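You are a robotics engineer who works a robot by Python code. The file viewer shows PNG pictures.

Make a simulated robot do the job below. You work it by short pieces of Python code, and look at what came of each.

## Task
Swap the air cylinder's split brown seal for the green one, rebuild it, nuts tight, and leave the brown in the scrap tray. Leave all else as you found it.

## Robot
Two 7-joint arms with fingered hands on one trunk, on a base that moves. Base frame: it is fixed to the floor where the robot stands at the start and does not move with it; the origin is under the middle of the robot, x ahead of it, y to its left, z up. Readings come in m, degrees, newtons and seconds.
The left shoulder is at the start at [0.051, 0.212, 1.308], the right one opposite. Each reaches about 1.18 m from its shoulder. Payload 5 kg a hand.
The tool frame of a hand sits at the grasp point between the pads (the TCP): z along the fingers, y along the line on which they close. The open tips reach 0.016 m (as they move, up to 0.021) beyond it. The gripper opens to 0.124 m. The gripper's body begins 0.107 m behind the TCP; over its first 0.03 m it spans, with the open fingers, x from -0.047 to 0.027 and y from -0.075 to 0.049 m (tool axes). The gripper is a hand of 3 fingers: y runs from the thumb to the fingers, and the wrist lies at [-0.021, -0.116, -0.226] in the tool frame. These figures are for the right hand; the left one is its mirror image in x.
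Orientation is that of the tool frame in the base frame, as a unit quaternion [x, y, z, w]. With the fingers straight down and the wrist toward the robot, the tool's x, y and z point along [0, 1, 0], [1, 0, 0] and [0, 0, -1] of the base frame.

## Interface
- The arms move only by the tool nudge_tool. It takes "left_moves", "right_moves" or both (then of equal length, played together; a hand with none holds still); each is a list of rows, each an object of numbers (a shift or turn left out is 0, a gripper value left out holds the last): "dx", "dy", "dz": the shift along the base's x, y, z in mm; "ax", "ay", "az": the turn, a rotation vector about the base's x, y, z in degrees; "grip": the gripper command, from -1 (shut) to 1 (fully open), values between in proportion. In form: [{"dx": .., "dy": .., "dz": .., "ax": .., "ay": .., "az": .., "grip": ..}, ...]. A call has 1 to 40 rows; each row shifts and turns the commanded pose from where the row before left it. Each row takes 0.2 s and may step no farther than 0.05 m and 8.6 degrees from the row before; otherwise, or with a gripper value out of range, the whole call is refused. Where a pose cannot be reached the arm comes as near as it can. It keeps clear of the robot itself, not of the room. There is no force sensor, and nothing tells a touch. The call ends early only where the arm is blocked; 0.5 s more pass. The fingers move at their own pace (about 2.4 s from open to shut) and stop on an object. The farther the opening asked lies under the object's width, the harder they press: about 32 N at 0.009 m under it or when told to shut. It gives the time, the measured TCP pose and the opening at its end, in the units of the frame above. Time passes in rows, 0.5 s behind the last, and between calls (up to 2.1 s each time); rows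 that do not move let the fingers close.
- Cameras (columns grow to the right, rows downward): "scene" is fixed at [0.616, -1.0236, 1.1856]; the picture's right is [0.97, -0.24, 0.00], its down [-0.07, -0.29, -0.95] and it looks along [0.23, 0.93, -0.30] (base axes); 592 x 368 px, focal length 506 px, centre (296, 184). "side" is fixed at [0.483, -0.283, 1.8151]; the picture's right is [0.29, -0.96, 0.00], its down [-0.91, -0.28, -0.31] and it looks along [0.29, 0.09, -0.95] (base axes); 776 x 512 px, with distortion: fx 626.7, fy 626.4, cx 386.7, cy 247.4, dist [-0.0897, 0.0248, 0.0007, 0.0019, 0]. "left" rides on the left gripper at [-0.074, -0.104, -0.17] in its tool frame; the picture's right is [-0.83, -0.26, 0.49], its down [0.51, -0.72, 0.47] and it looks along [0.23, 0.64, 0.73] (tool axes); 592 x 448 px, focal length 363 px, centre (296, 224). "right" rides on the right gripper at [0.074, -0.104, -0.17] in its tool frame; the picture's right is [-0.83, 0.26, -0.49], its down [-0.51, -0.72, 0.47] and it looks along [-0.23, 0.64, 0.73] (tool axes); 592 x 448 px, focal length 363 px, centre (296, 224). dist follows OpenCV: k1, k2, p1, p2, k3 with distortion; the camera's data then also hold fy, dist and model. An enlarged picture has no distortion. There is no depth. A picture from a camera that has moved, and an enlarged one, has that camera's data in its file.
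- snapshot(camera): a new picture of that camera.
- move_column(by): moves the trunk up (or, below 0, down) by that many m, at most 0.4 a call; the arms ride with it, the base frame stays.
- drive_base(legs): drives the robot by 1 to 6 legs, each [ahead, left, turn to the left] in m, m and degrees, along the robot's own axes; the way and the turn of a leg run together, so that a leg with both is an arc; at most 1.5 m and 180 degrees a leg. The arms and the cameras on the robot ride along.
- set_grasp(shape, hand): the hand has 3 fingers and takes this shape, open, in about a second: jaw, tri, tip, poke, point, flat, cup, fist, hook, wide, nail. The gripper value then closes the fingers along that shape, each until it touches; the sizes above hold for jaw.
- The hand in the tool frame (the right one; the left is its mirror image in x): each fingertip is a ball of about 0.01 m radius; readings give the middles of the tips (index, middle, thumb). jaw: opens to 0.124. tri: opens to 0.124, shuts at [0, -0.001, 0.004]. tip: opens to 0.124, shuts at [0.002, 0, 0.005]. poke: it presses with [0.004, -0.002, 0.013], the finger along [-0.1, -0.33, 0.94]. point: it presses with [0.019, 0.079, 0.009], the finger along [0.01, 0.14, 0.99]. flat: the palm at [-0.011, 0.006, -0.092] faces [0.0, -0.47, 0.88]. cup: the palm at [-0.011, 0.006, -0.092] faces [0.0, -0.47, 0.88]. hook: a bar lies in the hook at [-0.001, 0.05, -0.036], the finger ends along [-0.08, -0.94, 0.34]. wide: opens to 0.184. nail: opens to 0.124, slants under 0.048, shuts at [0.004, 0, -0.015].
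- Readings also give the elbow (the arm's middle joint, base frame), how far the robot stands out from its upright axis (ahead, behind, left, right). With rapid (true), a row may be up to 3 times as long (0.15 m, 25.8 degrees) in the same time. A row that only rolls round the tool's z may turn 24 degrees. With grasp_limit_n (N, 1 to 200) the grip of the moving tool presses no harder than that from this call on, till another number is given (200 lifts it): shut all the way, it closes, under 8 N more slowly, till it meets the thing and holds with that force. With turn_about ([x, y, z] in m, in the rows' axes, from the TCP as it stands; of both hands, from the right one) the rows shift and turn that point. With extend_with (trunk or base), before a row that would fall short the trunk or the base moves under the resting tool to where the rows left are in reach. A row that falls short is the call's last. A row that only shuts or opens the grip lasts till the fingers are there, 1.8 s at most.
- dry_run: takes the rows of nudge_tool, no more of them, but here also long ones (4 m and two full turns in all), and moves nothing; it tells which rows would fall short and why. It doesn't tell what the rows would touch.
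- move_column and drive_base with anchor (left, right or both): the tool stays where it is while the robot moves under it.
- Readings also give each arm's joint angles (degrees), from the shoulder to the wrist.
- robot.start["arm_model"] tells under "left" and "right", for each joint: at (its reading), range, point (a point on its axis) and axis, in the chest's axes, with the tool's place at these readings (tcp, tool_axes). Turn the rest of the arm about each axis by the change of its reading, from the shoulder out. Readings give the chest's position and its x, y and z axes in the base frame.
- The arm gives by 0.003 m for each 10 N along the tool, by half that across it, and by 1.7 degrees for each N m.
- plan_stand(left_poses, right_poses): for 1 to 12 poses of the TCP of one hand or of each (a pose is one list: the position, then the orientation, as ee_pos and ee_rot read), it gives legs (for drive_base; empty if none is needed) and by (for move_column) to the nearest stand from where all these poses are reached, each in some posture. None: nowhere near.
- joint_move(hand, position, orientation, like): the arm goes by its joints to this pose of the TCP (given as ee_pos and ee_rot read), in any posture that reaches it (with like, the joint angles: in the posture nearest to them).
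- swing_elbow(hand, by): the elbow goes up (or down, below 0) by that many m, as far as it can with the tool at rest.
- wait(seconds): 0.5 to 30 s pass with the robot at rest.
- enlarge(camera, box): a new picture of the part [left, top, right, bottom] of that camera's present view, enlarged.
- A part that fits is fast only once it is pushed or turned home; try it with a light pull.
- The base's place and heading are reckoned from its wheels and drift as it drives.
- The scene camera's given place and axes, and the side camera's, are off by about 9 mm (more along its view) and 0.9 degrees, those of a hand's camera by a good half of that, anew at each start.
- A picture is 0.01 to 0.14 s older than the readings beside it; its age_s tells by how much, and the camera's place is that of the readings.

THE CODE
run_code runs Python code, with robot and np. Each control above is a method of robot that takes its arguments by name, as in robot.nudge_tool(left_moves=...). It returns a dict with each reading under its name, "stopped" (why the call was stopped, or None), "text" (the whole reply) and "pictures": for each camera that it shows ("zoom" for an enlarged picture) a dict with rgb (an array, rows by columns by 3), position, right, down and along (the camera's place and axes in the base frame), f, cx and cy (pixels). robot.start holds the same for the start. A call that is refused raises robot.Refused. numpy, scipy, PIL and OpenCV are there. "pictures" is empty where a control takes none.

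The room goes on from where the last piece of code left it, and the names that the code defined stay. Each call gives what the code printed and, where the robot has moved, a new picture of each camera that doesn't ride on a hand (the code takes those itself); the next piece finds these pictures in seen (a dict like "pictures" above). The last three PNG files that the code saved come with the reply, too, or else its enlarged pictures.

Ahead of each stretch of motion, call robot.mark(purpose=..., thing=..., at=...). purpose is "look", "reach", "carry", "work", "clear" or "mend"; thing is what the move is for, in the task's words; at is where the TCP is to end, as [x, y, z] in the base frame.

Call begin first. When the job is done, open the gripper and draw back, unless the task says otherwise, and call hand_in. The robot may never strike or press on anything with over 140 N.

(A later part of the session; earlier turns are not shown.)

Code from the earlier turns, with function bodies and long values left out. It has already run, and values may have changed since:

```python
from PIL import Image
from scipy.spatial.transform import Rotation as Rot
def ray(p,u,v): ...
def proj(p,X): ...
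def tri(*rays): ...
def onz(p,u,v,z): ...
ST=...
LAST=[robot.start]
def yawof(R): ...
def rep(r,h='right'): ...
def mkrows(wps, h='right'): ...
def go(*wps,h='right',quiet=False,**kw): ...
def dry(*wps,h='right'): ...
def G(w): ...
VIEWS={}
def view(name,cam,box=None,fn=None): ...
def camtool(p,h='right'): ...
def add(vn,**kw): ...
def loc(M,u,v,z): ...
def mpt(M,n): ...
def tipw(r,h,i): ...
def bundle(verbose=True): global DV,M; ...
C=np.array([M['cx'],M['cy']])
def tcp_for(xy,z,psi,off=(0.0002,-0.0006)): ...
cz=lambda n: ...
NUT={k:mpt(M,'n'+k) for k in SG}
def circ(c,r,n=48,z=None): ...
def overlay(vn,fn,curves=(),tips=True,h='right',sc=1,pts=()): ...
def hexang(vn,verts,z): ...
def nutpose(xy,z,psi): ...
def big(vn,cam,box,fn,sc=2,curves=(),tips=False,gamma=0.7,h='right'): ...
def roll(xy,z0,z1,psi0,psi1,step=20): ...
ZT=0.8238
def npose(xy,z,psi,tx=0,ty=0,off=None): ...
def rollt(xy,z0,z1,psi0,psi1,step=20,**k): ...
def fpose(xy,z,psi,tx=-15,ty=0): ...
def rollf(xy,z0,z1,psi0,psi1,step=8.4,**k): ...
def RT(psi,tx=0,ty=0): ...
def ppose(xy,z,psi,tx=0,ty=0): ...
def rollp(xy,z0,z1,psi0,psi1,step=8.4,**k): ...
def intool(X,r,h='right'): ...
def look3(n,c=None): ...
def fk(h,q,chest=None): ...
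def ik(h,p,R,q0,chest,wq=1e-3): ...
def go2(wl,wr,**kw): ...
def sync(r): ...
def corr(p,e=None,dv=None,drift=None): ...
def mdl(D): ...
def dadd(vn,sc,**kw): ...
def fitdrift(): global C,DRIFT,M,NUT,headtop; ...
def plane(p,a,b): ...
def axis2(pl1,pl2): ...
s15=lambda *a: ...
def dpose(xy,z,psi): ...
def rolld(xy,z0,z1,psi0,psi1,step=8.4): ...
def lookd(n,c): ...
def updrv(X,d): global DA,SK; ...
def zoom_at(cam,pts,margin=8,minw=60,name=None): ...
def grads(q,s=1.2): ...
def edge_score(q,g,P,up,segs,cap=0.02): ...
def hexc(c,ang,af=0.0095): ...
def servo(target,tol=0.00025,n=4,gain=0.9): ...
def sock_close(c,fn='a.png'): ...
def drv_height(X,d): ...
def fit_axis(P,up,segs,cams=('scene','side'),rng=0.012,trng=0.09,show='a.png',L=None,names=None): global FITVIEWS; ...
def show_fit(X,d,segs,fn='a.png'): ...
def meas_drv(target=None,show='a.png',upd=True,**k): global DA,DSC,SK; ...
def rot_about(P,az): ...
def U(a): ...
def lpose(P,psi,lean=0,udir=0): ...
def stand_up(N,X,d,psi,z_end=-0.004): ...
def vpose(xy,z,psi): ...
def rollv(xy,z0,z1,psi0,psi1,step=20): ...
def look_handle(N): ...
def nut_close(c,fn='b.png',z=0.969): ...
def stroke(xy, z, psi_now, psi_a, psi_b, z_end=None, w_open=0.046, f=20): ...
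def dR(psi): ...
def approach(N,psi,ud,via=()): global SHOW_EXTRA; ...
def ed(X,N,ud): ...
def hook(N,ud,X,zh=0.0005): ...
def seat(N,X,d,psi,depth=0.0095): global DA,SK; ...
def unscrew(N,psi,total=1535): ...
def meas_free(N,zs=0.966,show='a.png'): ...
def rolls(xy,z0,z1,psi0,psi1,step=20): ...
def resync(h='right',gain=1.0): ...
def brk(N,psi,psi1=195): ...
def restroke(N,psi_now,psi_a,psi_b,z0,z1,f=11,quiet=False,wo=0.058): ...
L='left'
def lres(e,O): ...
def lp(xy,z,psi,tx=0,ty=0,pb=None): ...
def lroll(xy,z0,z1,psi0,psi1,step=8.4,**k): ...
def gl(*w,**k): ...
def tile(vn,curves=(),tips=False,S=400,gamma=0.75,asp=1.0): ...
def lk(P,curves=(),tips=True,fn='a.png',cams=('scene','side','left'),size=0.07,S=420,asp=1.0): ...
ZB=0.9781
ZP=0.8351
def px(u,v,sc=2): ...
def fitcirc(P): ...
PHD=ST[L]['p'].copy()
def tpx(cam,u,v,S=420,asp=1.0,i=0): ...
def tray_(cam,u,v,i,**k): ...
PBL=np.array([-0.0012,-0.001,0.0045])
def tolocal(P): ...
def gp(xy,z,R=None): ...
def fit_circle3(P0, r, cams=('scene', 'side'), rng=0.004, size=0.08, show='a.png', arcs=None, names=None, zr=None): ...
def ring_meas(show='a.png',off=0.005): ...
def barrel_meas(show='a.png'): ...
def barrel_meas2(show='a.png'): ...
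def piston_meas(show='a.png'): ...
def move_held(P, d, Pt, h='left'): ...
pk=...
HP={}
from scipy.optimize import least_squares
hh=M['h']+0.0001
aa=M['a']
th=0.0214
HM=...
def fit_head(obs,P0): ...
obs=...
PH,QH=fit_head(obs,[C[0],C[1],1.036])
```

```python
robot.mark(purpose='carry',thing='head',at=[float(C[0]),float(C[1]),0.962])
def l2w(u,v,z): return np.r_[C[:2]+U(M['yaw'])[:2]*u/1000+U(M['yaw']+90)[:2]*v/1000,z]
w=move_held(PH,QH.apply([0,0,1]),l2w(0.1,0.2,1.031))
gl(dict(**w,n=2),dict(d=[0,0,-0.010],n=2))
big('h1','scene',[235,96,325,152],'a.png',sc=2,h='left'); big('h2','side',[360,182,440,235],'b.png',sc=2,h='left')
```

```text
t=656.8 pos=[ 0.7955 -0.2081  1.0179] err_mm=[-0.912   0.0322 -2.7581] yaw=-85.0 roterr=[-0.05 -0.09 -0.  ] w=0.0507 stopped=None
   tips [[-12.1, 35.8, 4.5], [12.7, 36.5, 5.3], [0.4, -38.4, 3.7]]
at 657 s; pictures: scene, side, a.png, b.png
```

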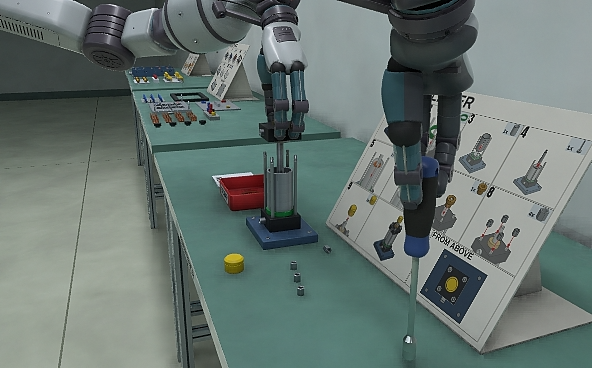

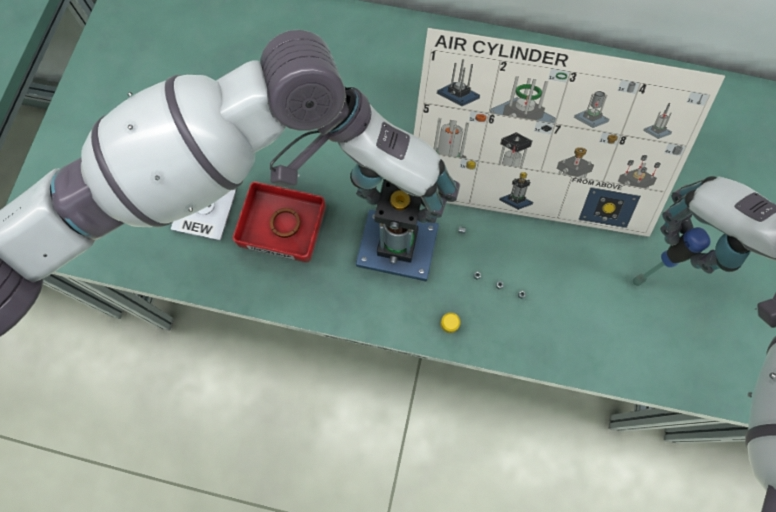

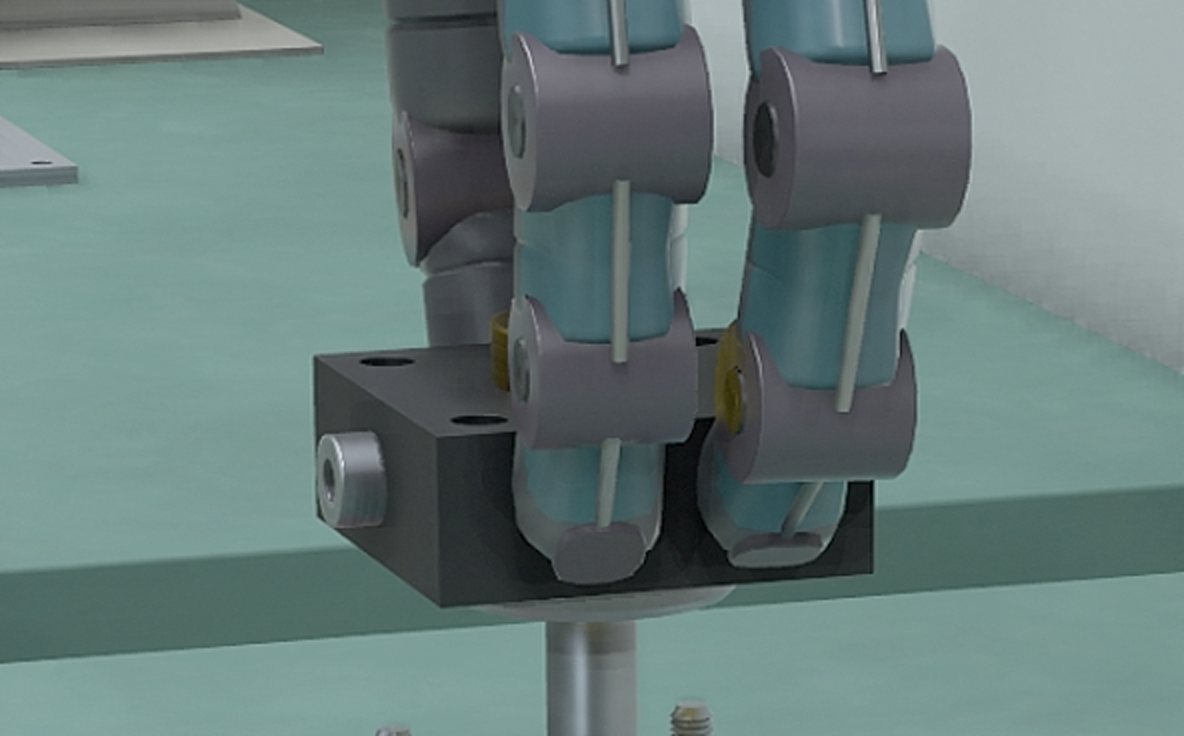

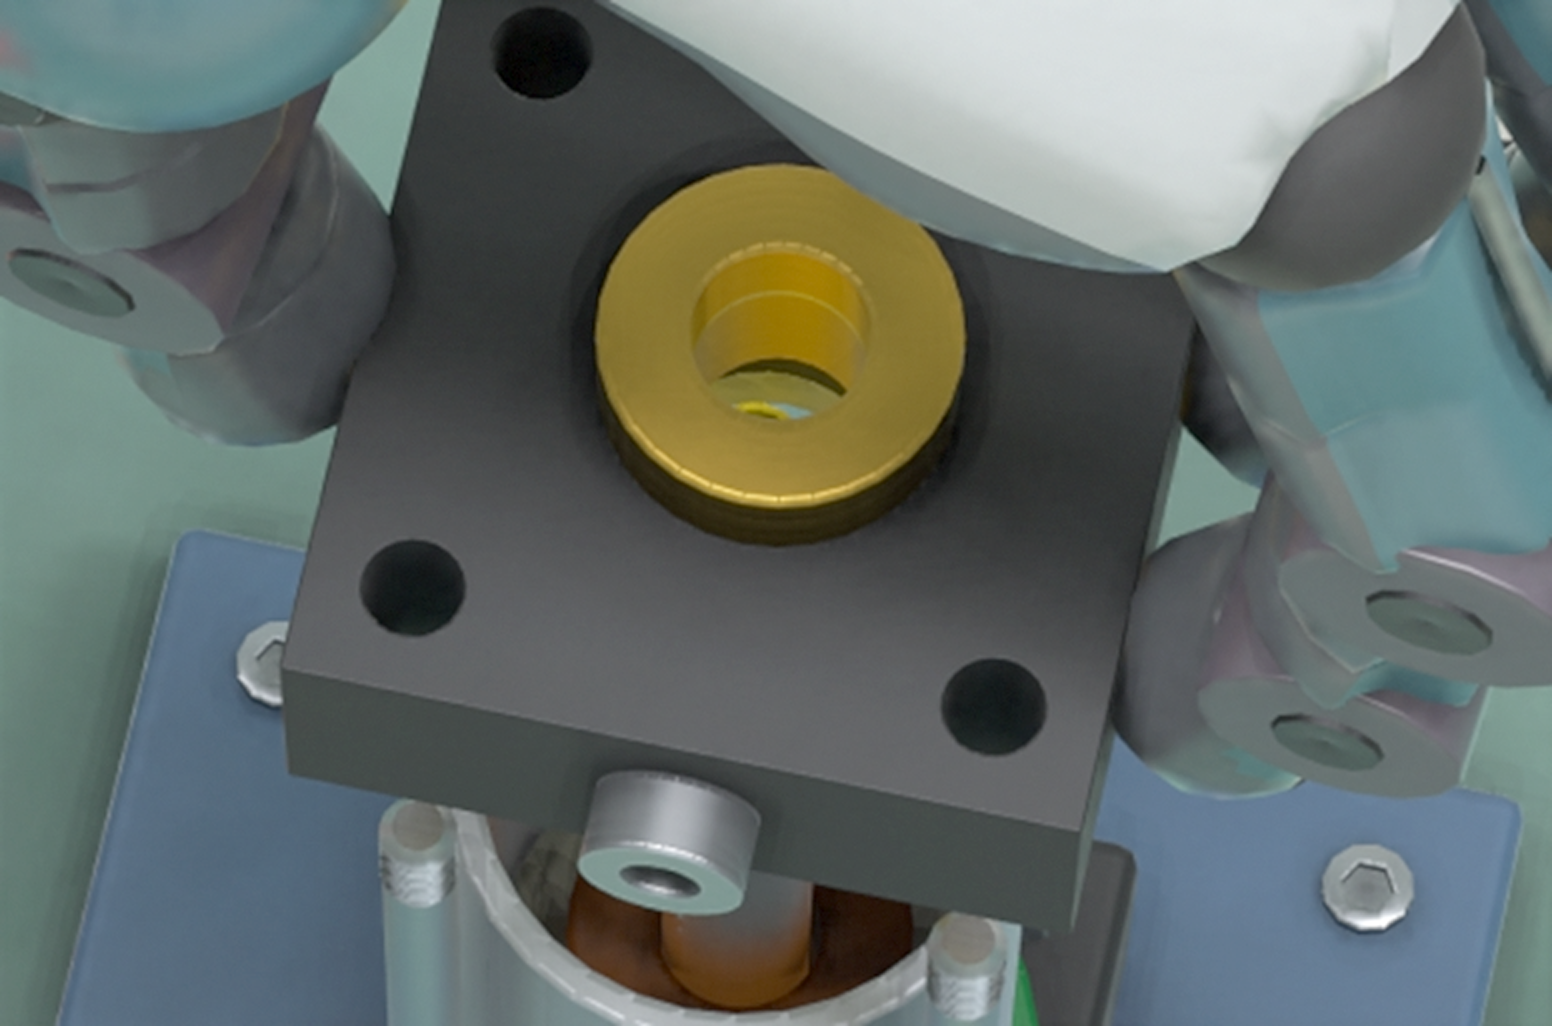

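```python
obs=[('h1','FRt',(438,436)),('h1','FLt',(314,355)),('h1','FRb',(441,607)),('h1','FLb',(317,516)),('h1','BRb',(874,573)),('h1','hFL',(386,361)),('h1','hFR',(480,420)),
('h2','FRt',(1079,831)),('h2','FLt',(283,666)),('h2','FRb',(1072,932)),('h2','FLb',(290,772)),('h2','hFL',(413,587)),('h2','hFR',(994,706)),('h2','hBL',(542,53))]
PH,QH=fit_head(obs,[C[0],C[1],1.021])
print((tolocal(onz(cz('h2'),*px(780,335),PH[2]+0.007))*1000).round(1))
```

```text
head top [  -0.04   -0.14 1021.15] rot [ 0.09 -0.12  0.12] res [0.08 0.07 0.17 0.16 0.19 0.18 0.14 0.24 0.06 0.22 0.04 0.12 0.16 0.16]
[   0.5   -0.9 1028.2]
at 657 s; pictures: none, as the robot has not moved
```

```python
gl(dict(d=[0,0.0001,-0.012],n=2),dict(d=[0,0,-0.012],n=4))
big('h1','scene',[235,110,325,166],'a.png',sc=2,h='left'); big('h2','side',[360,186,440,239],'b.png',sc=2,h='left')
```

```text
t=658.5 pos=[ 0.797  -0.2077  0.9943] err_mm=[ 0.588   0.3322 -2.3581] yaw=-85.0 roterr=[-0.05 -0.2  -0.  ] w=0.051 stopped=None
   tips [[-12.1, 35.8, 4.5], [12.7, 36.5, 5.3], [0.4, -38.4, 3.7]]
at 658 s; pictures: scene, side, a.png, b.png
```

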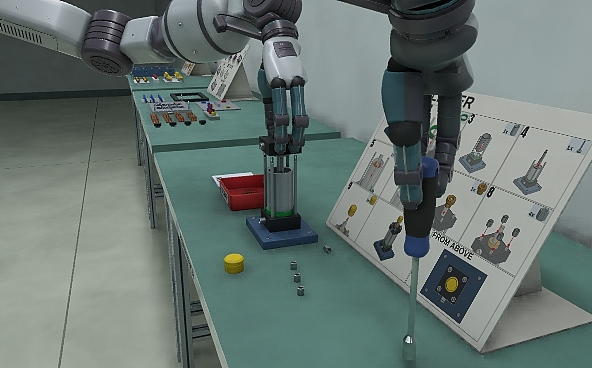

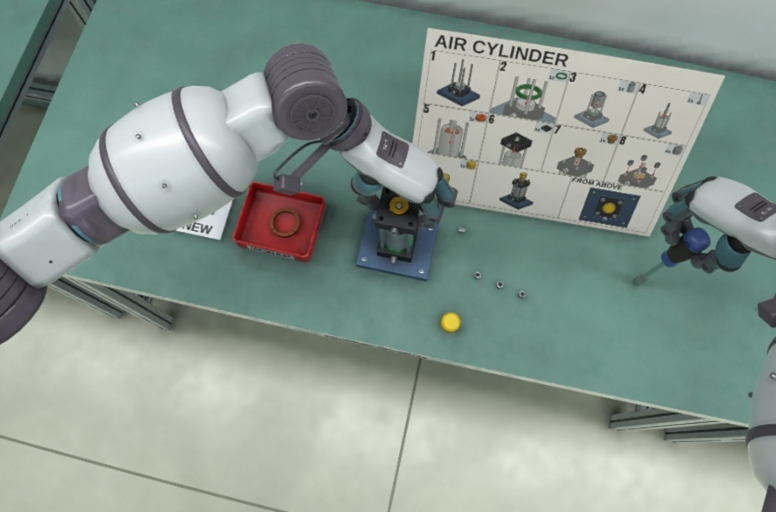

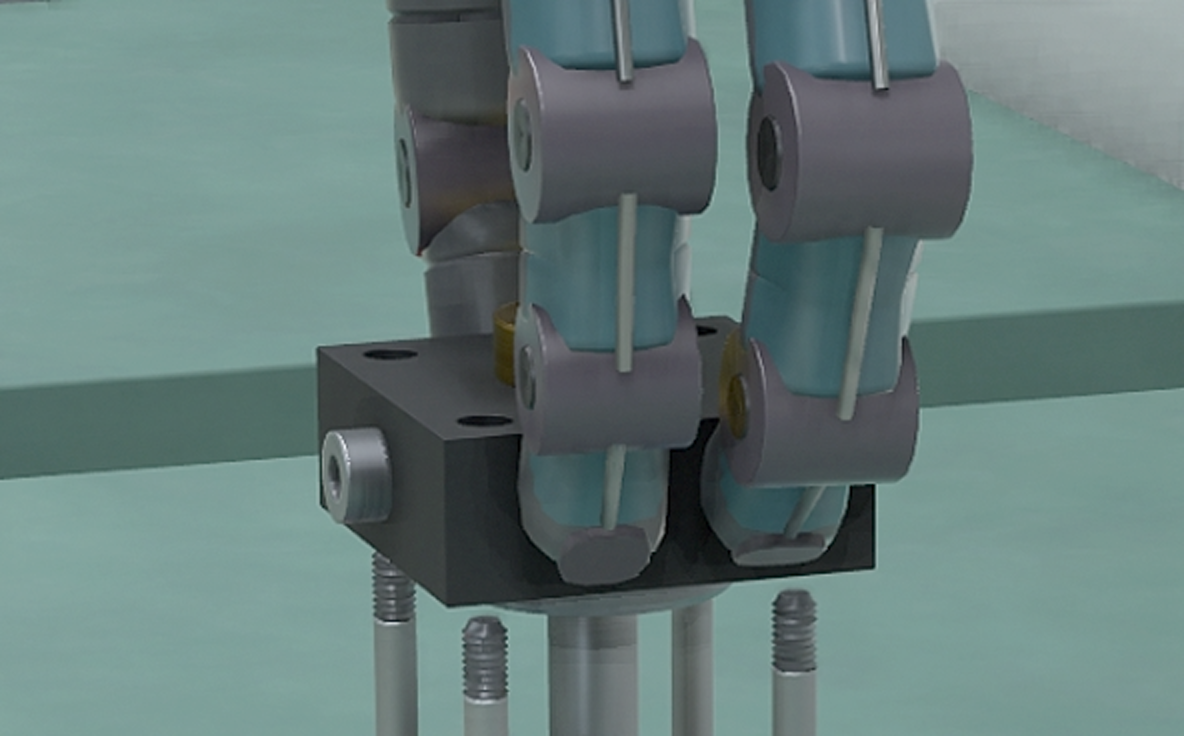

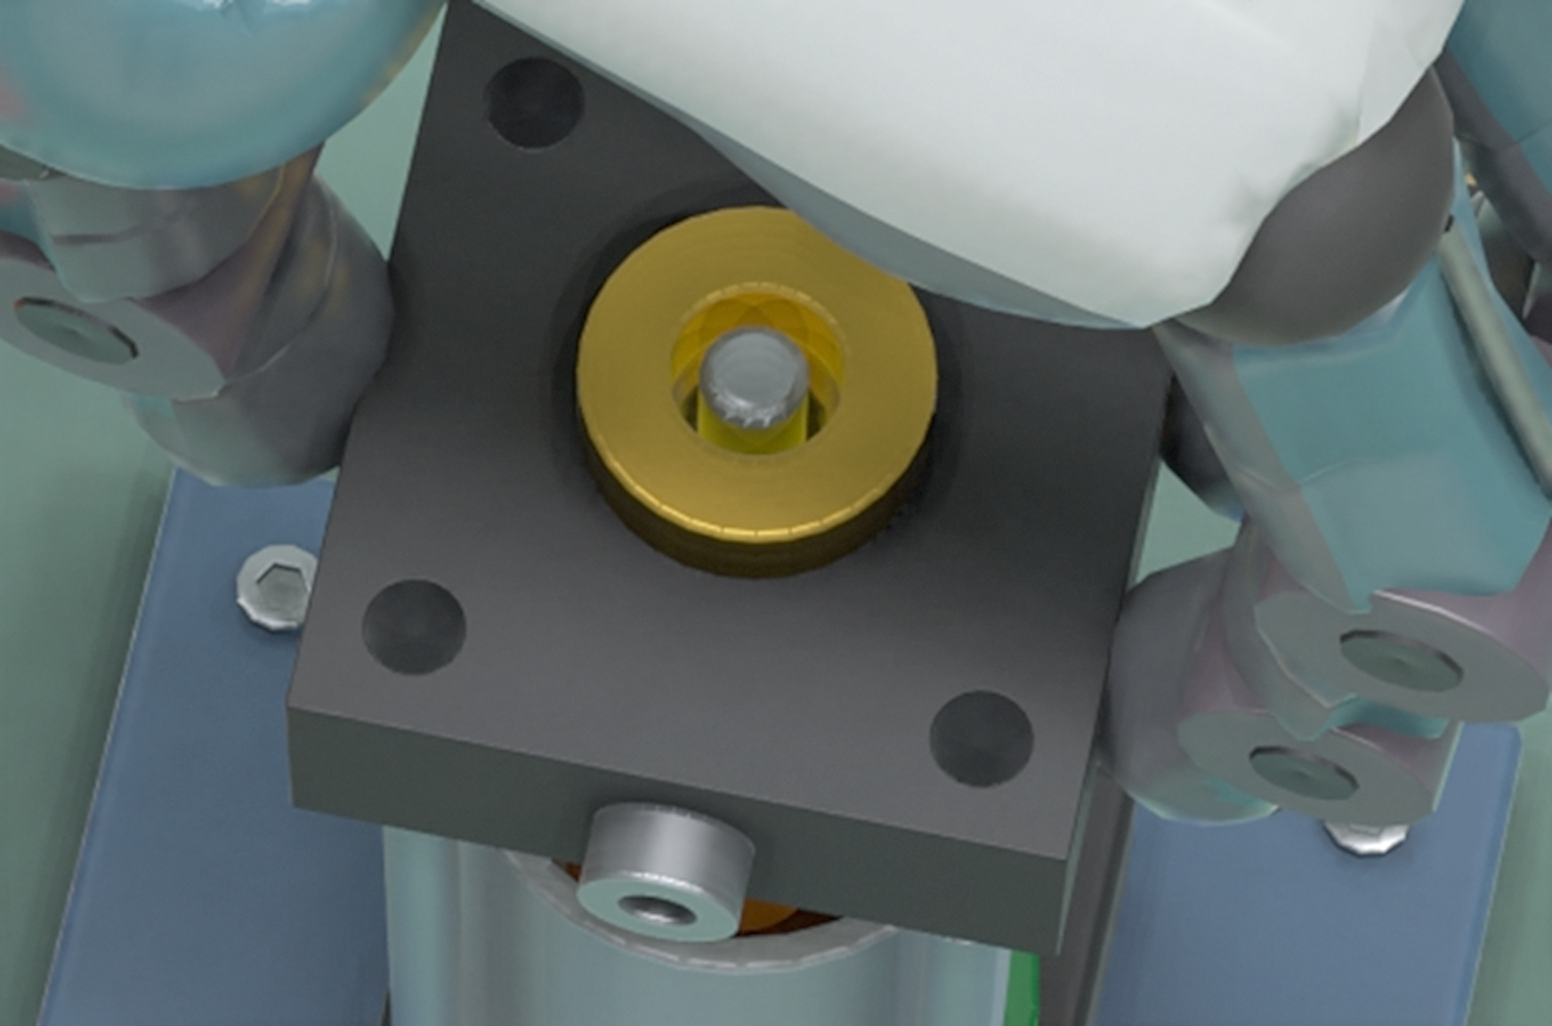

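```python
obs=[('h1','FRt',(443,439)),('h1','FLt',(318,348)),('h1','FRb',(447,607)),('h1','FLb',(321,505)),('h1','BRb',(876,568)),('h1','hFL',(390,354)),('h1','hFR',(485,421)),
('h2','FRt',(1065,857)),('h2','FLt',(288,707)),('h2','FRb',(1058,954)),('h2','FLb',(294,806)),('h2','hFL',(415,627)),('h2','hFR',(981,738)),('h2','hBL',(534,103))]
PH,QH=fit_head(obs,[C[0],C[1],0.997])
print((tolocal(onz(cz('h2'),*px(757,374),PH[2]+0.007))*1000).round(1))
for k,u,v in (('FR',485,620),('BR',794,594)):
    o,d=ray(cz('h1'),*px(u,v)); P=np.r_[NUT[k][:2],0.9718]; print(k,np.cross(P-o,d)*1000, proj(cz('h1'),P)*2)
```

```text
head top [  0.25   0.29 997.54] rot [ 0.14 -0.18  0.64] res [0.15 0.03 0.17 0.11 0.26 0.15 0.06 0.19 0.09 0.19 0.07 0.08 0.15 0.13]
[   0.9    0.4 1004.5]
FR [-0.125  -0.0105 -0.1371] [[483.3736 618.5634]]
BR [-0.118   0.0522  0.0868] [[794.1942 592.5144]]
at 658 s; pictures: none, as the robot has not moved
```

```python
gl(dict(d=[-0.0002,-0.0003,-0.003],az=-0.5),dict(d=[0,0,-0.007],n=3),dict(d=[0,0,-0.016],n=3))
big('h1','scene',[235,124,325,180],'a.png',sc=2,h='left'); big('h2','side',[360,190,440,243],'b.png',sc=2,h='left')
```

```text
t=660.4 pos=[ 0.7974 -0.2084  0.9702] err_mm=[ 1.188  -0.0678 -0.4581] yaw=-85.6 roterr=[ 0.06 -0.2  -0.19] w=0.051 stopped=None
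   tips [[-12.0, 35.2, 4.9], [12.3, 35.5, 4.8], [0.4, -38.4, 3.7]]
at 660 s; pictures: scene, side, a.png, b.png
```

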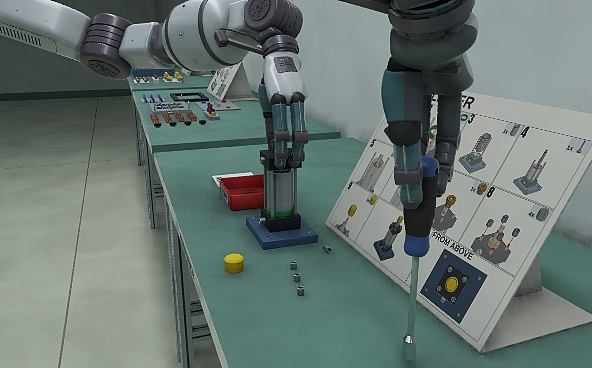

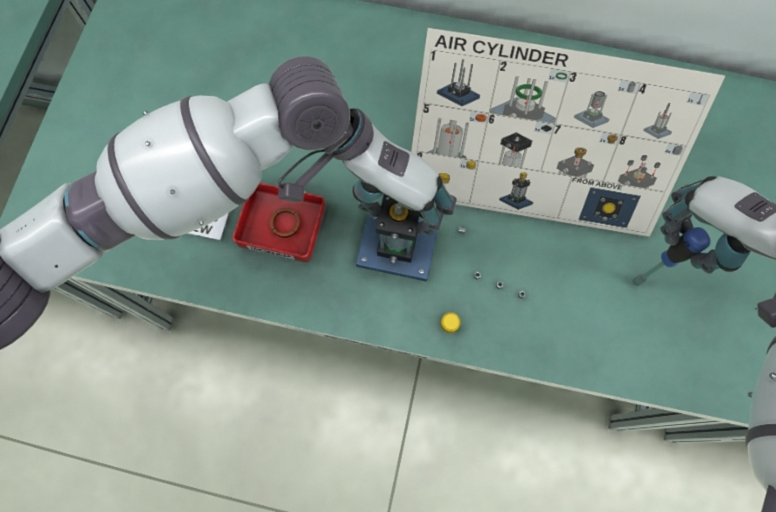

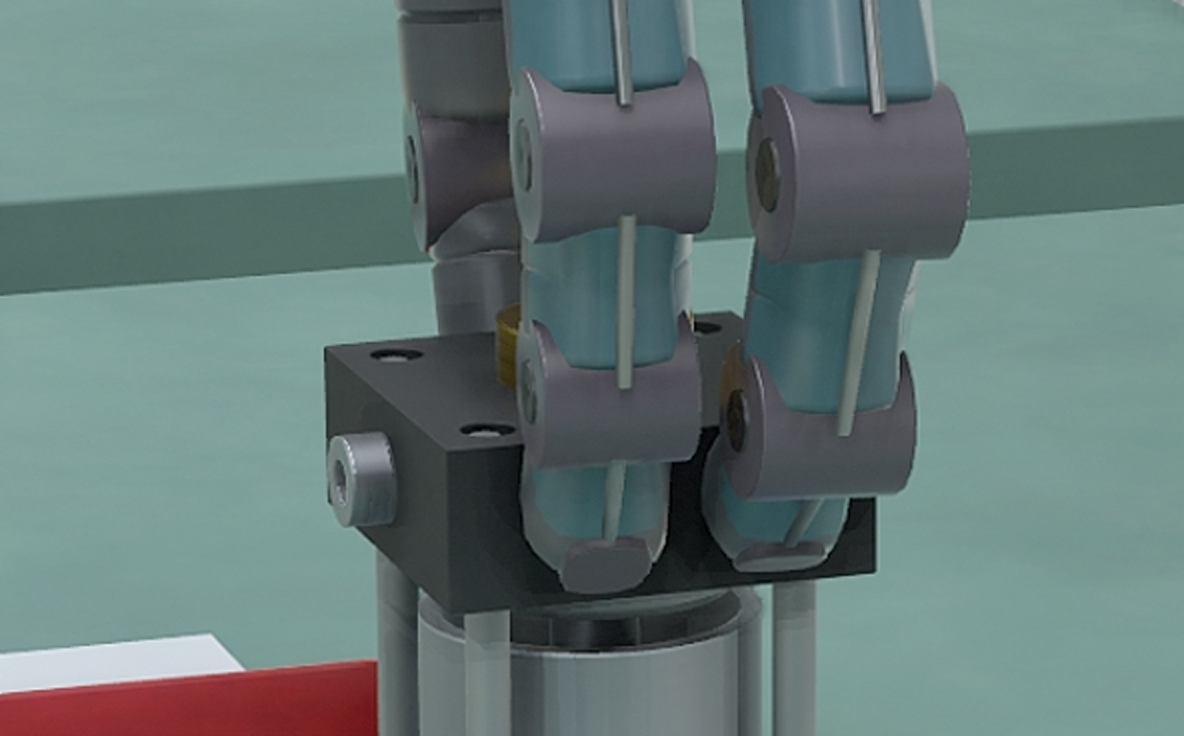

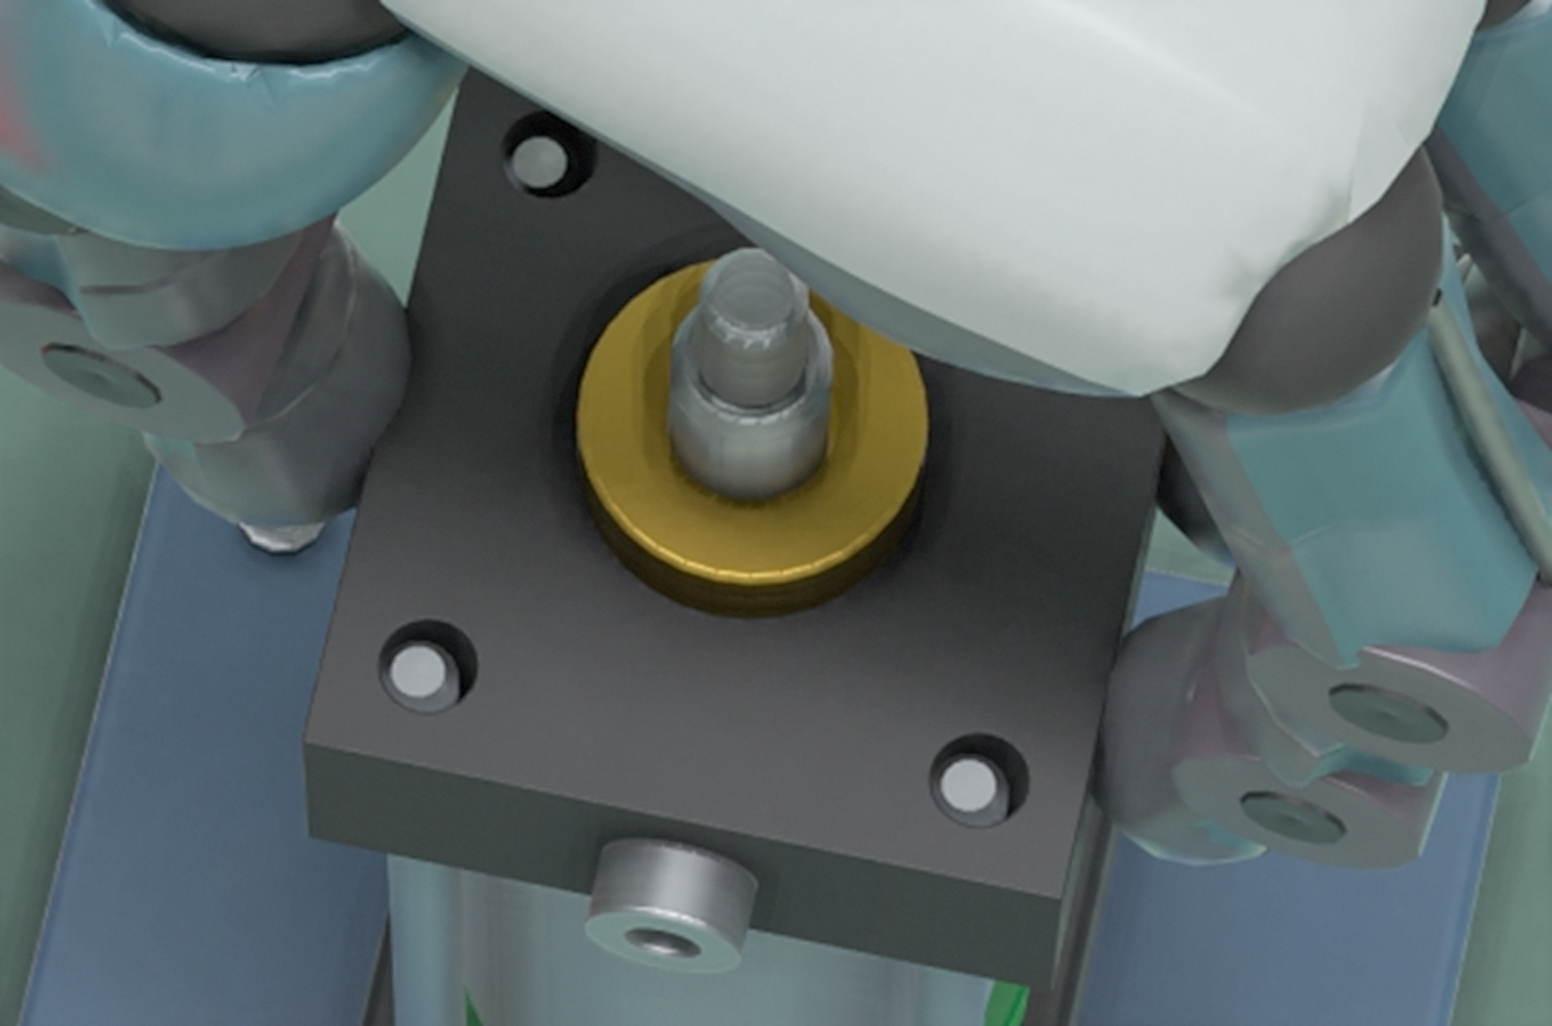

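```python
obs=[('h1','FRt',(447,451)),('h1','FLt',(324,347)),('h1','FRb',(451,614)),('h1','FLb',(328,501)),('h1','BRb',(877,571)),('h1','hFL',(396,355)),('h1','hFR',(488,430)),
('h2','FRt',(1060,899)),('h2','FLt',(304,743)),('h2','FRb',(1052,990)),('h2','FLb',(310,836)),('h2','hFL',(428,666)),('h2','hFR',(979,780)),('h2','hBL',(550,154))]
PH,QH=fit_head(obs,[C[0],C[1],0.972])
print((tolocal(onz(cz('h2'),*px(753,424),PH[2]+0.007))*1000).round(1), ST[L]['p'])
```

```text
head top [  0.23  -0.64 972.84] rot [ 0.36 -0.46  0.16] res [0.07 0.1  0.1  0.17 0.27 0.04 0.08 0.19 0.08 0.24 0.08 0.12 0.16 0.18]
[  0.6   0.3 979.8] [ 0.7962 -0.2083  0.9707]
at 660 s; pictures: none, as the robot has not moved
```

```python
gl(dict(d=[-0.0002,0.0003,-0.003]),dict(d=[0,0,-0.009],n=4))
big('h1','scene',[235,130,325,186],'a.png',sc=2,h='left'); big('h2','side',[360,192,440,245],'b.png',sc=2,h='left')
```

```text
t=661.9 pos=[ 0.7952 -0.2077  0.9596] err_mm=[-0.812   0.3322  0.9419] yaw=-85.5 roterr=[-0.05 -0.2  -0.07] w=0.0514 stopped=None
   tips [[-12.0, 35.2, 4.9], [12.3, 35.5, 4.8], [0.4, -38.4, 3.7]]
at 662 s; pictures: scene, side, a.png, b.png
```

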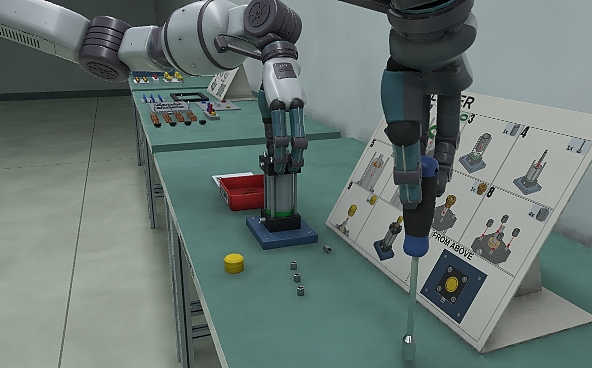

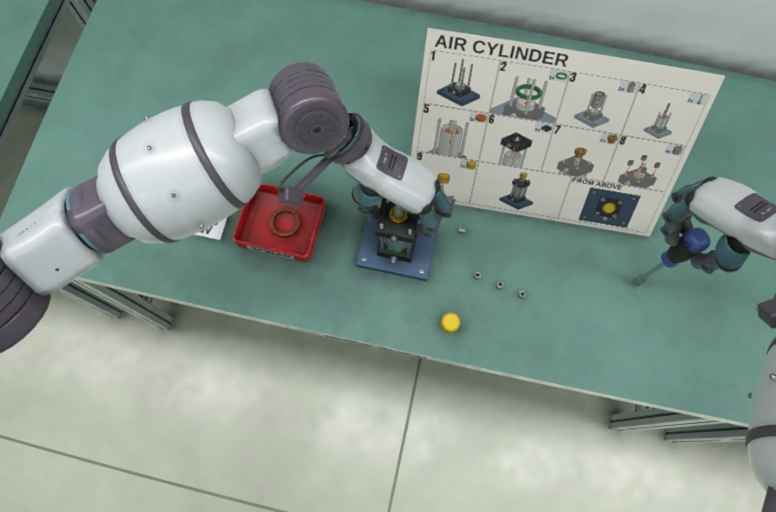

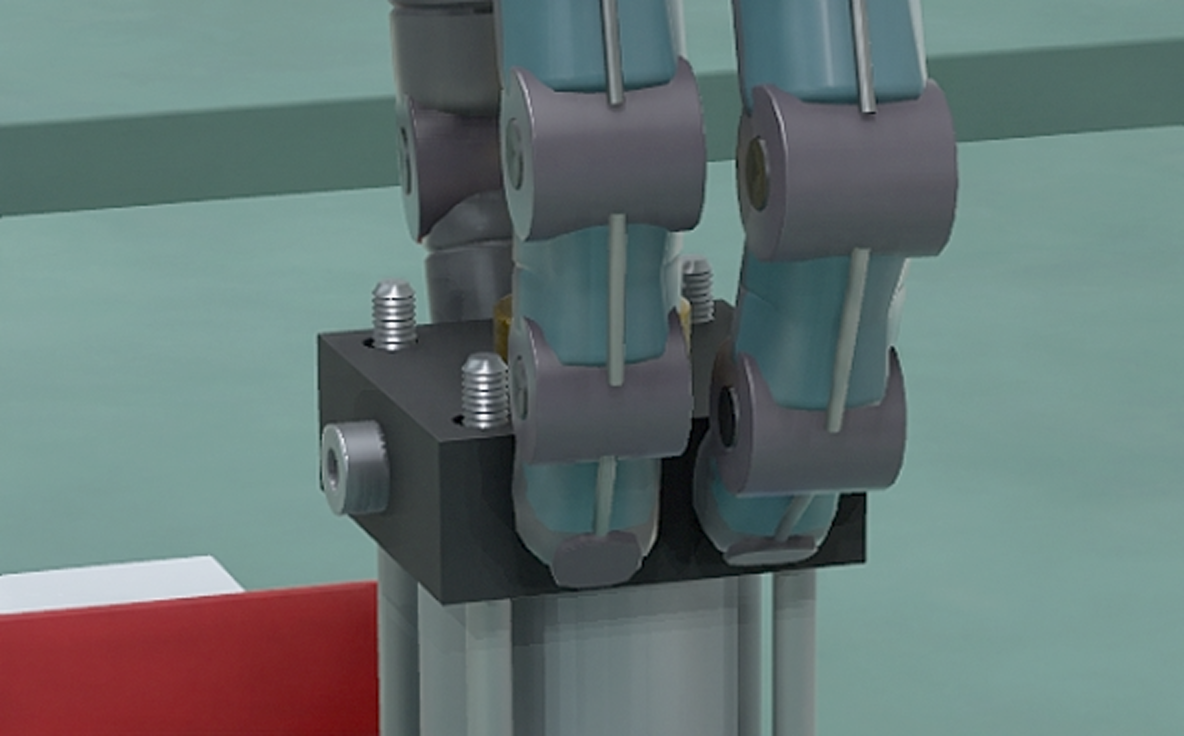

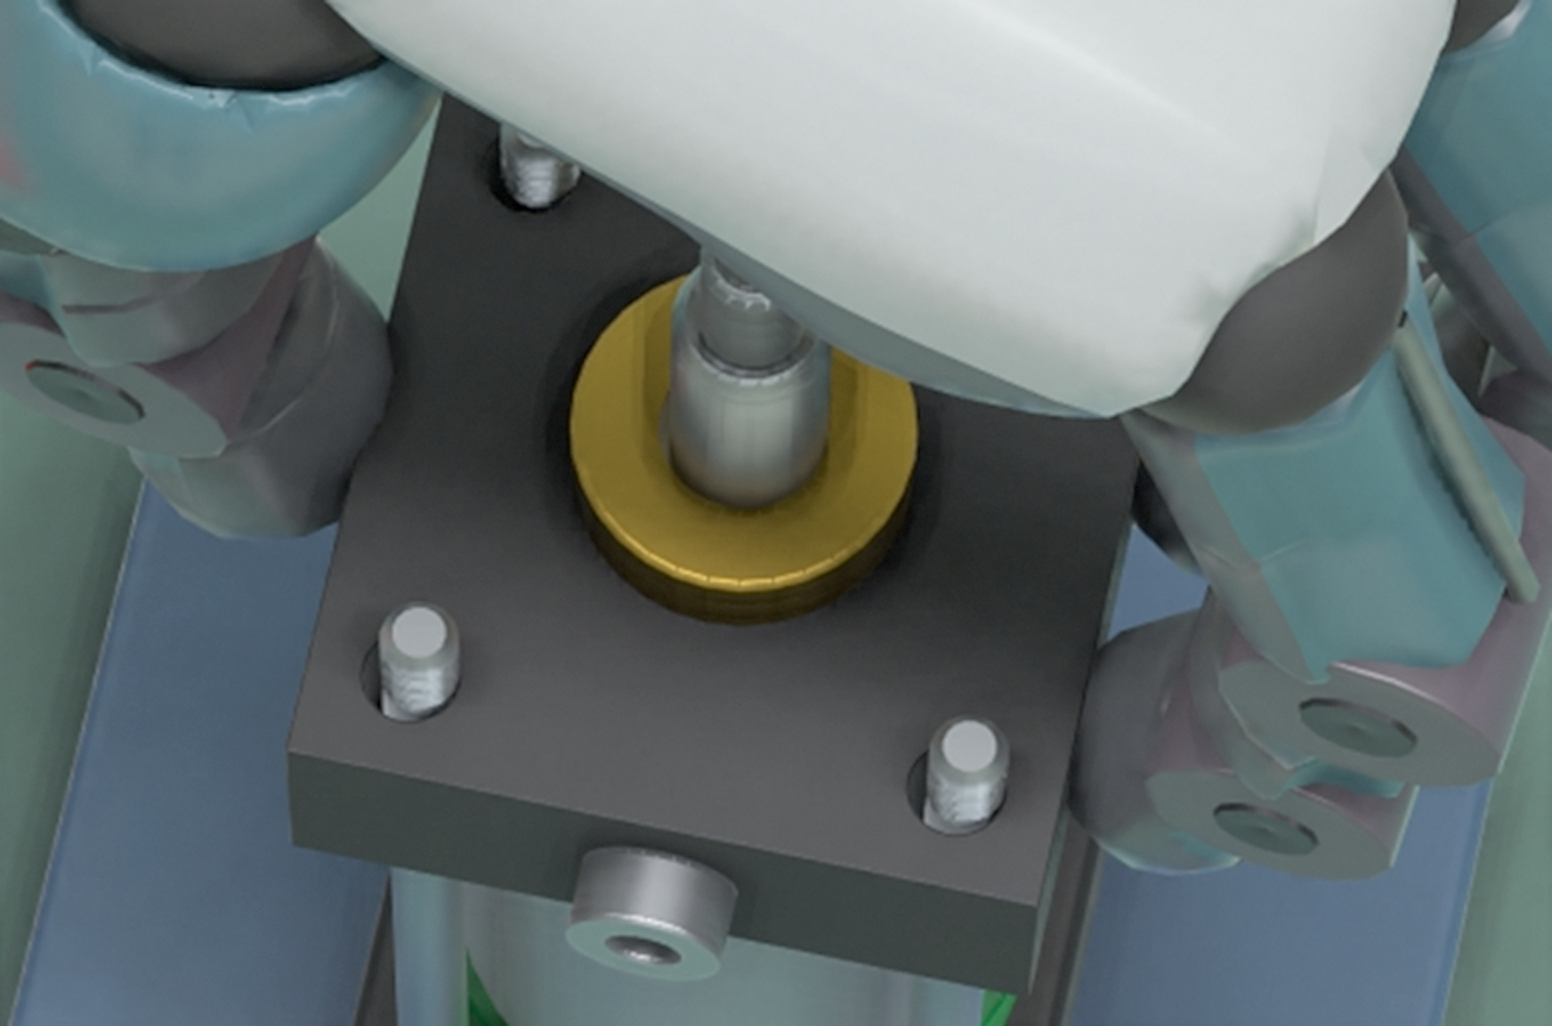

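```python
obs=[('h1','FRt',(439,441)),('h1','FLt',(318,334)),('h1','FRb',(443,604)),('h1','FLb',(322,489)),('h1','BRb',(866,561)),
('h2','FRt',(1036,906)),('h2','FLt',(288,750)),('h2','FRb',(1029,995)),('h2','FLb',(294,843)),('h2','hFL',(409,675)),('h2','hFR',(956,788))]
PH,QH=fit_head(obs,[C[0],C[1],0.963])
print((tolocal(onz(cz('h2'),*px(744,431),PH[2]+0.007))*1000).round(1), ST[L]['p'])
print([k for k in VIEWS.keys()][:200])
```

```text
head top [ -0.46   0.77 963.32] rot [ 0.18 -0.24  0.11] res [0.01 0.15 0.13 0.05 0.09 0.16 0.05 0.23 0.07 0.15 0.1 ]
[  0.5   0.9 970.3] [ 0.796  -0.208   0.9587]
['zd1', 'zs1', 'zs2', 'zr', 'tipsR_scene0', 'tipsL_side0', 'tipsL_scene0', 'tipsR_side0', 'h1', 'h1a', 'h1b', 'tipsR_scene1', 'h2', 'sd2', 'sc2', 'h2a', 'h2b', 'sd2b', 'k0', 'k1', 'k1s', 'k1h', 'k1z', 'k2', 'k2h', 'k3', 'k3h', 'k4', 'n0', 'n0h', 'n0z', 'n1', 'n1h', 'n2', 'n2h', 'n2z', 'n3z', 'n3s', 'n3h', 'n4z', 'n5z', 'n6z', 'n6s', 'n7s', 'n7h', 'tool1', 'sdR', 'scR', 'lh', 'n8z', 'n8h', 'n9z', 'n9h', 'n9s', 'p0z', 'p0h', 'p1z', 'p1s', 'p2z', 'p2s', 'p3z', 'p3s', 'q1z', 'q1h', 'q1s', 'q2z', 'q2h', 'q2s', 'L1', 'L1z', 'L1y', 'q3z', 'q3h', 'q3s', 'q4z', 'q4h', 'q4s', 'q5z', 'q5h', 'q5s', 'q6s', 'q7z', 'q7h', 'q7s', 'ref_side', 'ref_scene', 'ref_tool', 'D1', 'D1z', 'D1y', 'D2', 'D2z', 'D3z', 'D4', 'D5', 'D6', 'D7', 'D8', 'D8c', 'D8s', 'D8h', 'E1z', 'E1h', 'E1s', 'E2z', 'E2h', 'E2s', 'E3z', 'E3h', 'E3s', 'E4z', 'E4h', 'E4s', 'E5z', 'E5h', 'E5s', 'E6z', 'E6h', 'E6s', 'E7z', 'E7h', 'E7s', 'z_scene', 'z_side', 'hs', 'hd', 'nn', '_s', 'hh', 'nc', 'hn', 's', 't', 'hq', 'l0', 'l1', 'nt', 'k_scene', 'k_side', 'k_left', 'l2', 'h3', 't1', 's1', 'p1', 'b1', 'b2', 'c1', 'c2', 'm1', 'm2', 'g1', 'g2', 'g3', 'c3']
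at 662 s; pictures: none, as the robot has not moved
```

```python
NB=[np.array([0.7865,-0.349,ZT+0.0111]),np.array([0.781,-0.389,ZT+0.0111]),np.array([0.776,-0.428,ZT+0.0111]),np.array([0.854,-0.302,ZT+0.005])]
rows=[]
for cam in ('side','scene'):
    ts=[]
    for i,P in enumerate(NB):
        vn=zoom_at(cam,[P-[0,0,0.004]],margin=1,minw=30 if cam=='side' else 34,name=f'nb{i}_{cam}'); ts.append(tile(vn,[hexc(P,-12)] if i<3 else [],S=380))
    rows.append(np.hstack(ts))
Image.fromarray(np.vstack(rows)).save('a.png')
print(PBL,ZB,ZP)
```

```text
[-0.0012 -0.001   0.0045] 0.9781 0.8351
at 662 s; pictures: a.png
```

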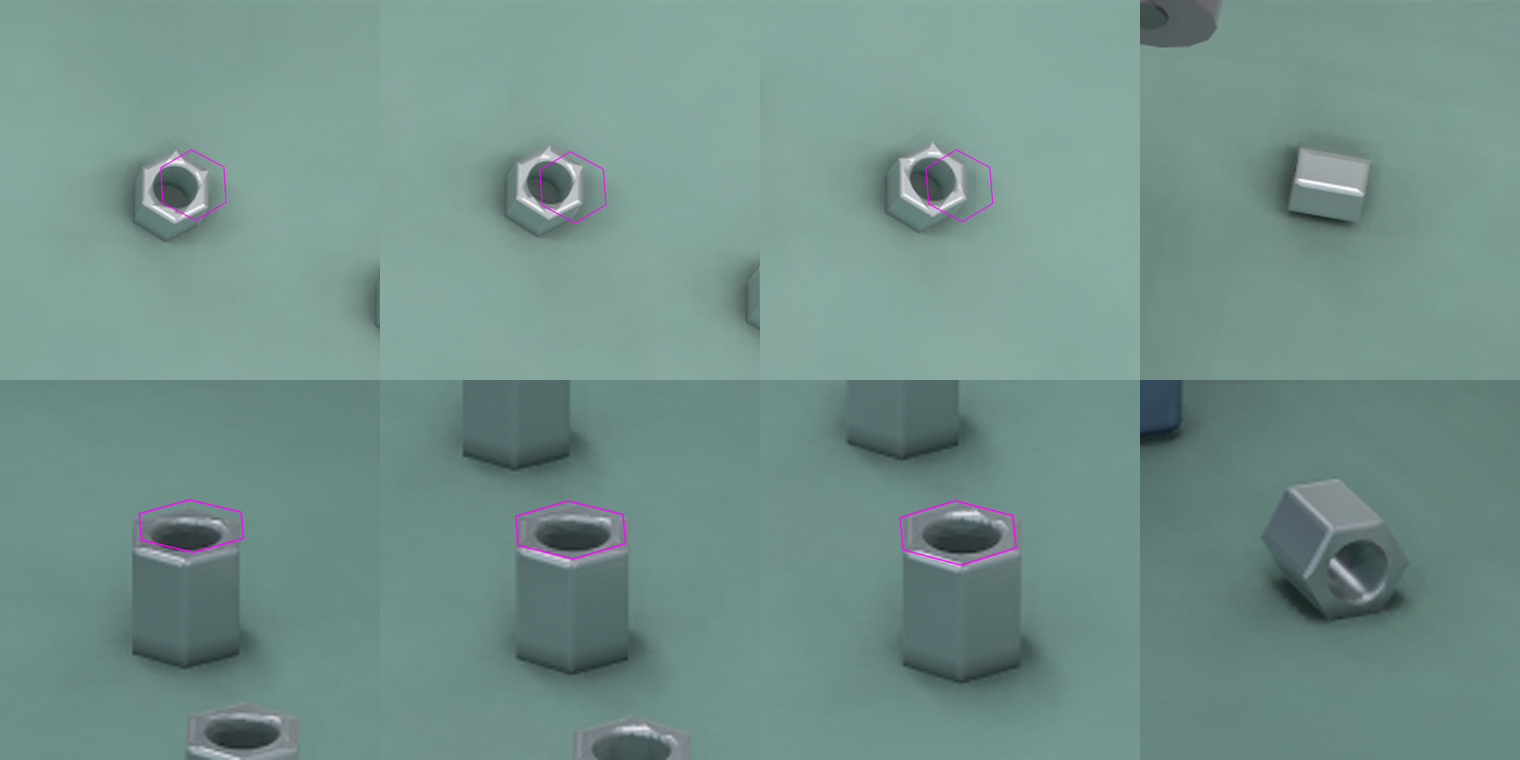

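```python
def tp(vn,u,v,S=380):
    H,W=VIEWS[vn]['rgb'].shape[:2]; hw=min(W/2,H/2); return (int(W/2-hw)+(u%S+0.5)*H/S-0.5,(v%S+0.5)*H/S-0.5)
def tr(vn,u,v,S=380): return ray(cz(vn),*tp(vn,u,v,S))
pp=[((176,187),(186,536)),((550,184),(572,535)),((933,181),(962,536))]
NBm=[]
for i,(a,b) in enumerate(pp):
    X,e=tri(tr(f'nb{i}_side',*a),tr(f'nb{i}_scene',*b)); NBm.append(X); print(i,X,e,onz(cz(f'nb{i}_side'),*tp(f'nb{i}_side',*a),ZT+0.0111))
# lying nut: ends of the near upper ridge
for a,b in(((1295,181),(1289,490)),((1365,193),(1333,533)),((1299,150),(1336,481)),((1370,160),(1385,525))):
    print(tri(tr('nb3_side',*a),tr('nb3_scene',*b)))
def RL(h,up=1,pitch=0):
    z=np.array([np.cos(np.radians(h)),np.sin(np.radians(h)),0]); x=np.array([0,0,-up*1.0]); y=np.cross(z,x)
    return Rot.from_matrix(np.stack([x,y,z],1))
for k,hs in(('FL',(-20,-40,-60)),('FR',(10,30,50))):
  for h in hs:
    for up in(1,-1):
        R=RL(h,up); p=np.r_[NUT[k][:2],0.98]-R.apply([0,0,-0.010])
        r=robot.plan_stand(left_poses=[list(map(float,np.r_[p,R.as_quat()]))]); print(k,h,up,{a:r[a] for a in r if a in('legs','by')})
```

```text
0 [ 0.7863 -0.3468  0.8327] [0.3, 0.3] [ 0.7854 -0.3467  0.8349]
1 [ 0.7815 -0.386   0.8326] [0.4, 0.4] [ 0.7804 -0.3857  0.8349]
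2 [ 0.7768 -0.4246  0.8324] [0.5, 0.5] [ 0.7755 -0.4242  0.8349]
(array([ 0.8516, -0.2969,  0.8319]), [0.2, 0.2])
(array([ 0.8529, -0.3077,  0.8318]), [0.1, 0.1])
(array([ 0.8568, -0.2961,  0.832 ]), [0.2, 0.2])
(array([ 0.8585, -0.307 ,  0.8318]), [0.2, 0.2])
FL -20 1 {'legs': [], 'by': 0.0}
FL -20 -1 {'legs': [], 'by': 0.0}
FL -40 1 {'legs': [], 'by': 0.0}
FL -40 -1 {'legs': [], 'by': 0.0}
FL -60 1 {'legs': [], 'by': 0.0}
FL -60 -1 {'legs': [], 'by': -0.1}
FR 10 1 {'legs': [[0.075, -0.075, 0.0]], 'by': -0.1}
FR 10 -1 {'legs': [], 'by': 0.0}
FR 30 1 {'legs': [[0.075, -0.15, 0.0]], 'by': -0.1}
FR 30 -1 {'legs': [], 'by': 0.0}
FR 50 1 {'legs': [[0.15, -0.3, 0.0]], 'by': 0.0}
FR 50 -1 {'legs': [], 'by': -0.1}
at 662 s; pictures: scene, side
```

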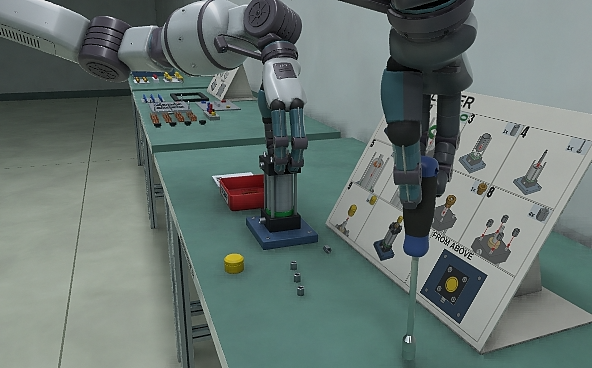

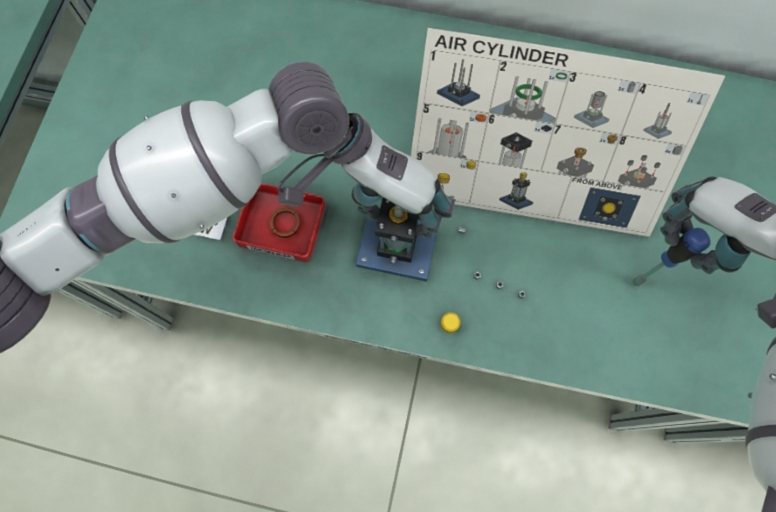

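```python
gl(dict(d=[0.0005,-0.0008,0.001]),quiet=True)
robot.mark(purpose='clear',thing='head',at=[float(C[0]),float(C[1]),1.045])
gl(dict(g=G(0.074)),dict(d=[0,0,0.02]),dict(d=[0,0,0.065]))
robot.mark(purpose='reach',thing='nut',at=[0.786,-0.347,0.84])
r=robot.set_grasp(shape='tip',hand='left'); ST[L]['g']=1
N0=NBm[0]
gl(dict(**lp([0.79,-0.285],1.03,-60),g=G(0.024)),dict(**lp(N0,0.93,-25)),dict(**lp(N0,0.87,-15)),dict(**lp(N0,0.848,-15),n=2))
lk(np.r_[N0[:2],0.84],[hexc(N0,-16)],size=0.07,S=500)
```

```text
t=664.7 pos=[ 0.7988 -0.208   1.0435] err_mm=[ 2.288   0.8322 -1.1581] yaw=-85.5 roterr=[-0.05 -0.2  -0.07] w=0.073 stopped=None
   tips [[-12.2, 45.5, 5.0], [12.3, 46.2, 5.1], [0.0, -47.9, 4.5]]
t=668.6 pos=[ 0.7881 -0.3429  0.8524] err_mm=[ 0.5021  3.0371 -0.1   ] yaw=-14.9 roterr=[0.27 0.21 0.14] w=0.0256 stopped=None
   tips [[-2.5, 22.4, 4.6], [11.6, -5.6, -56.5], [0.3, -23.4, 2.6]]
at 669 s; pictures: scene, side, a.png
```

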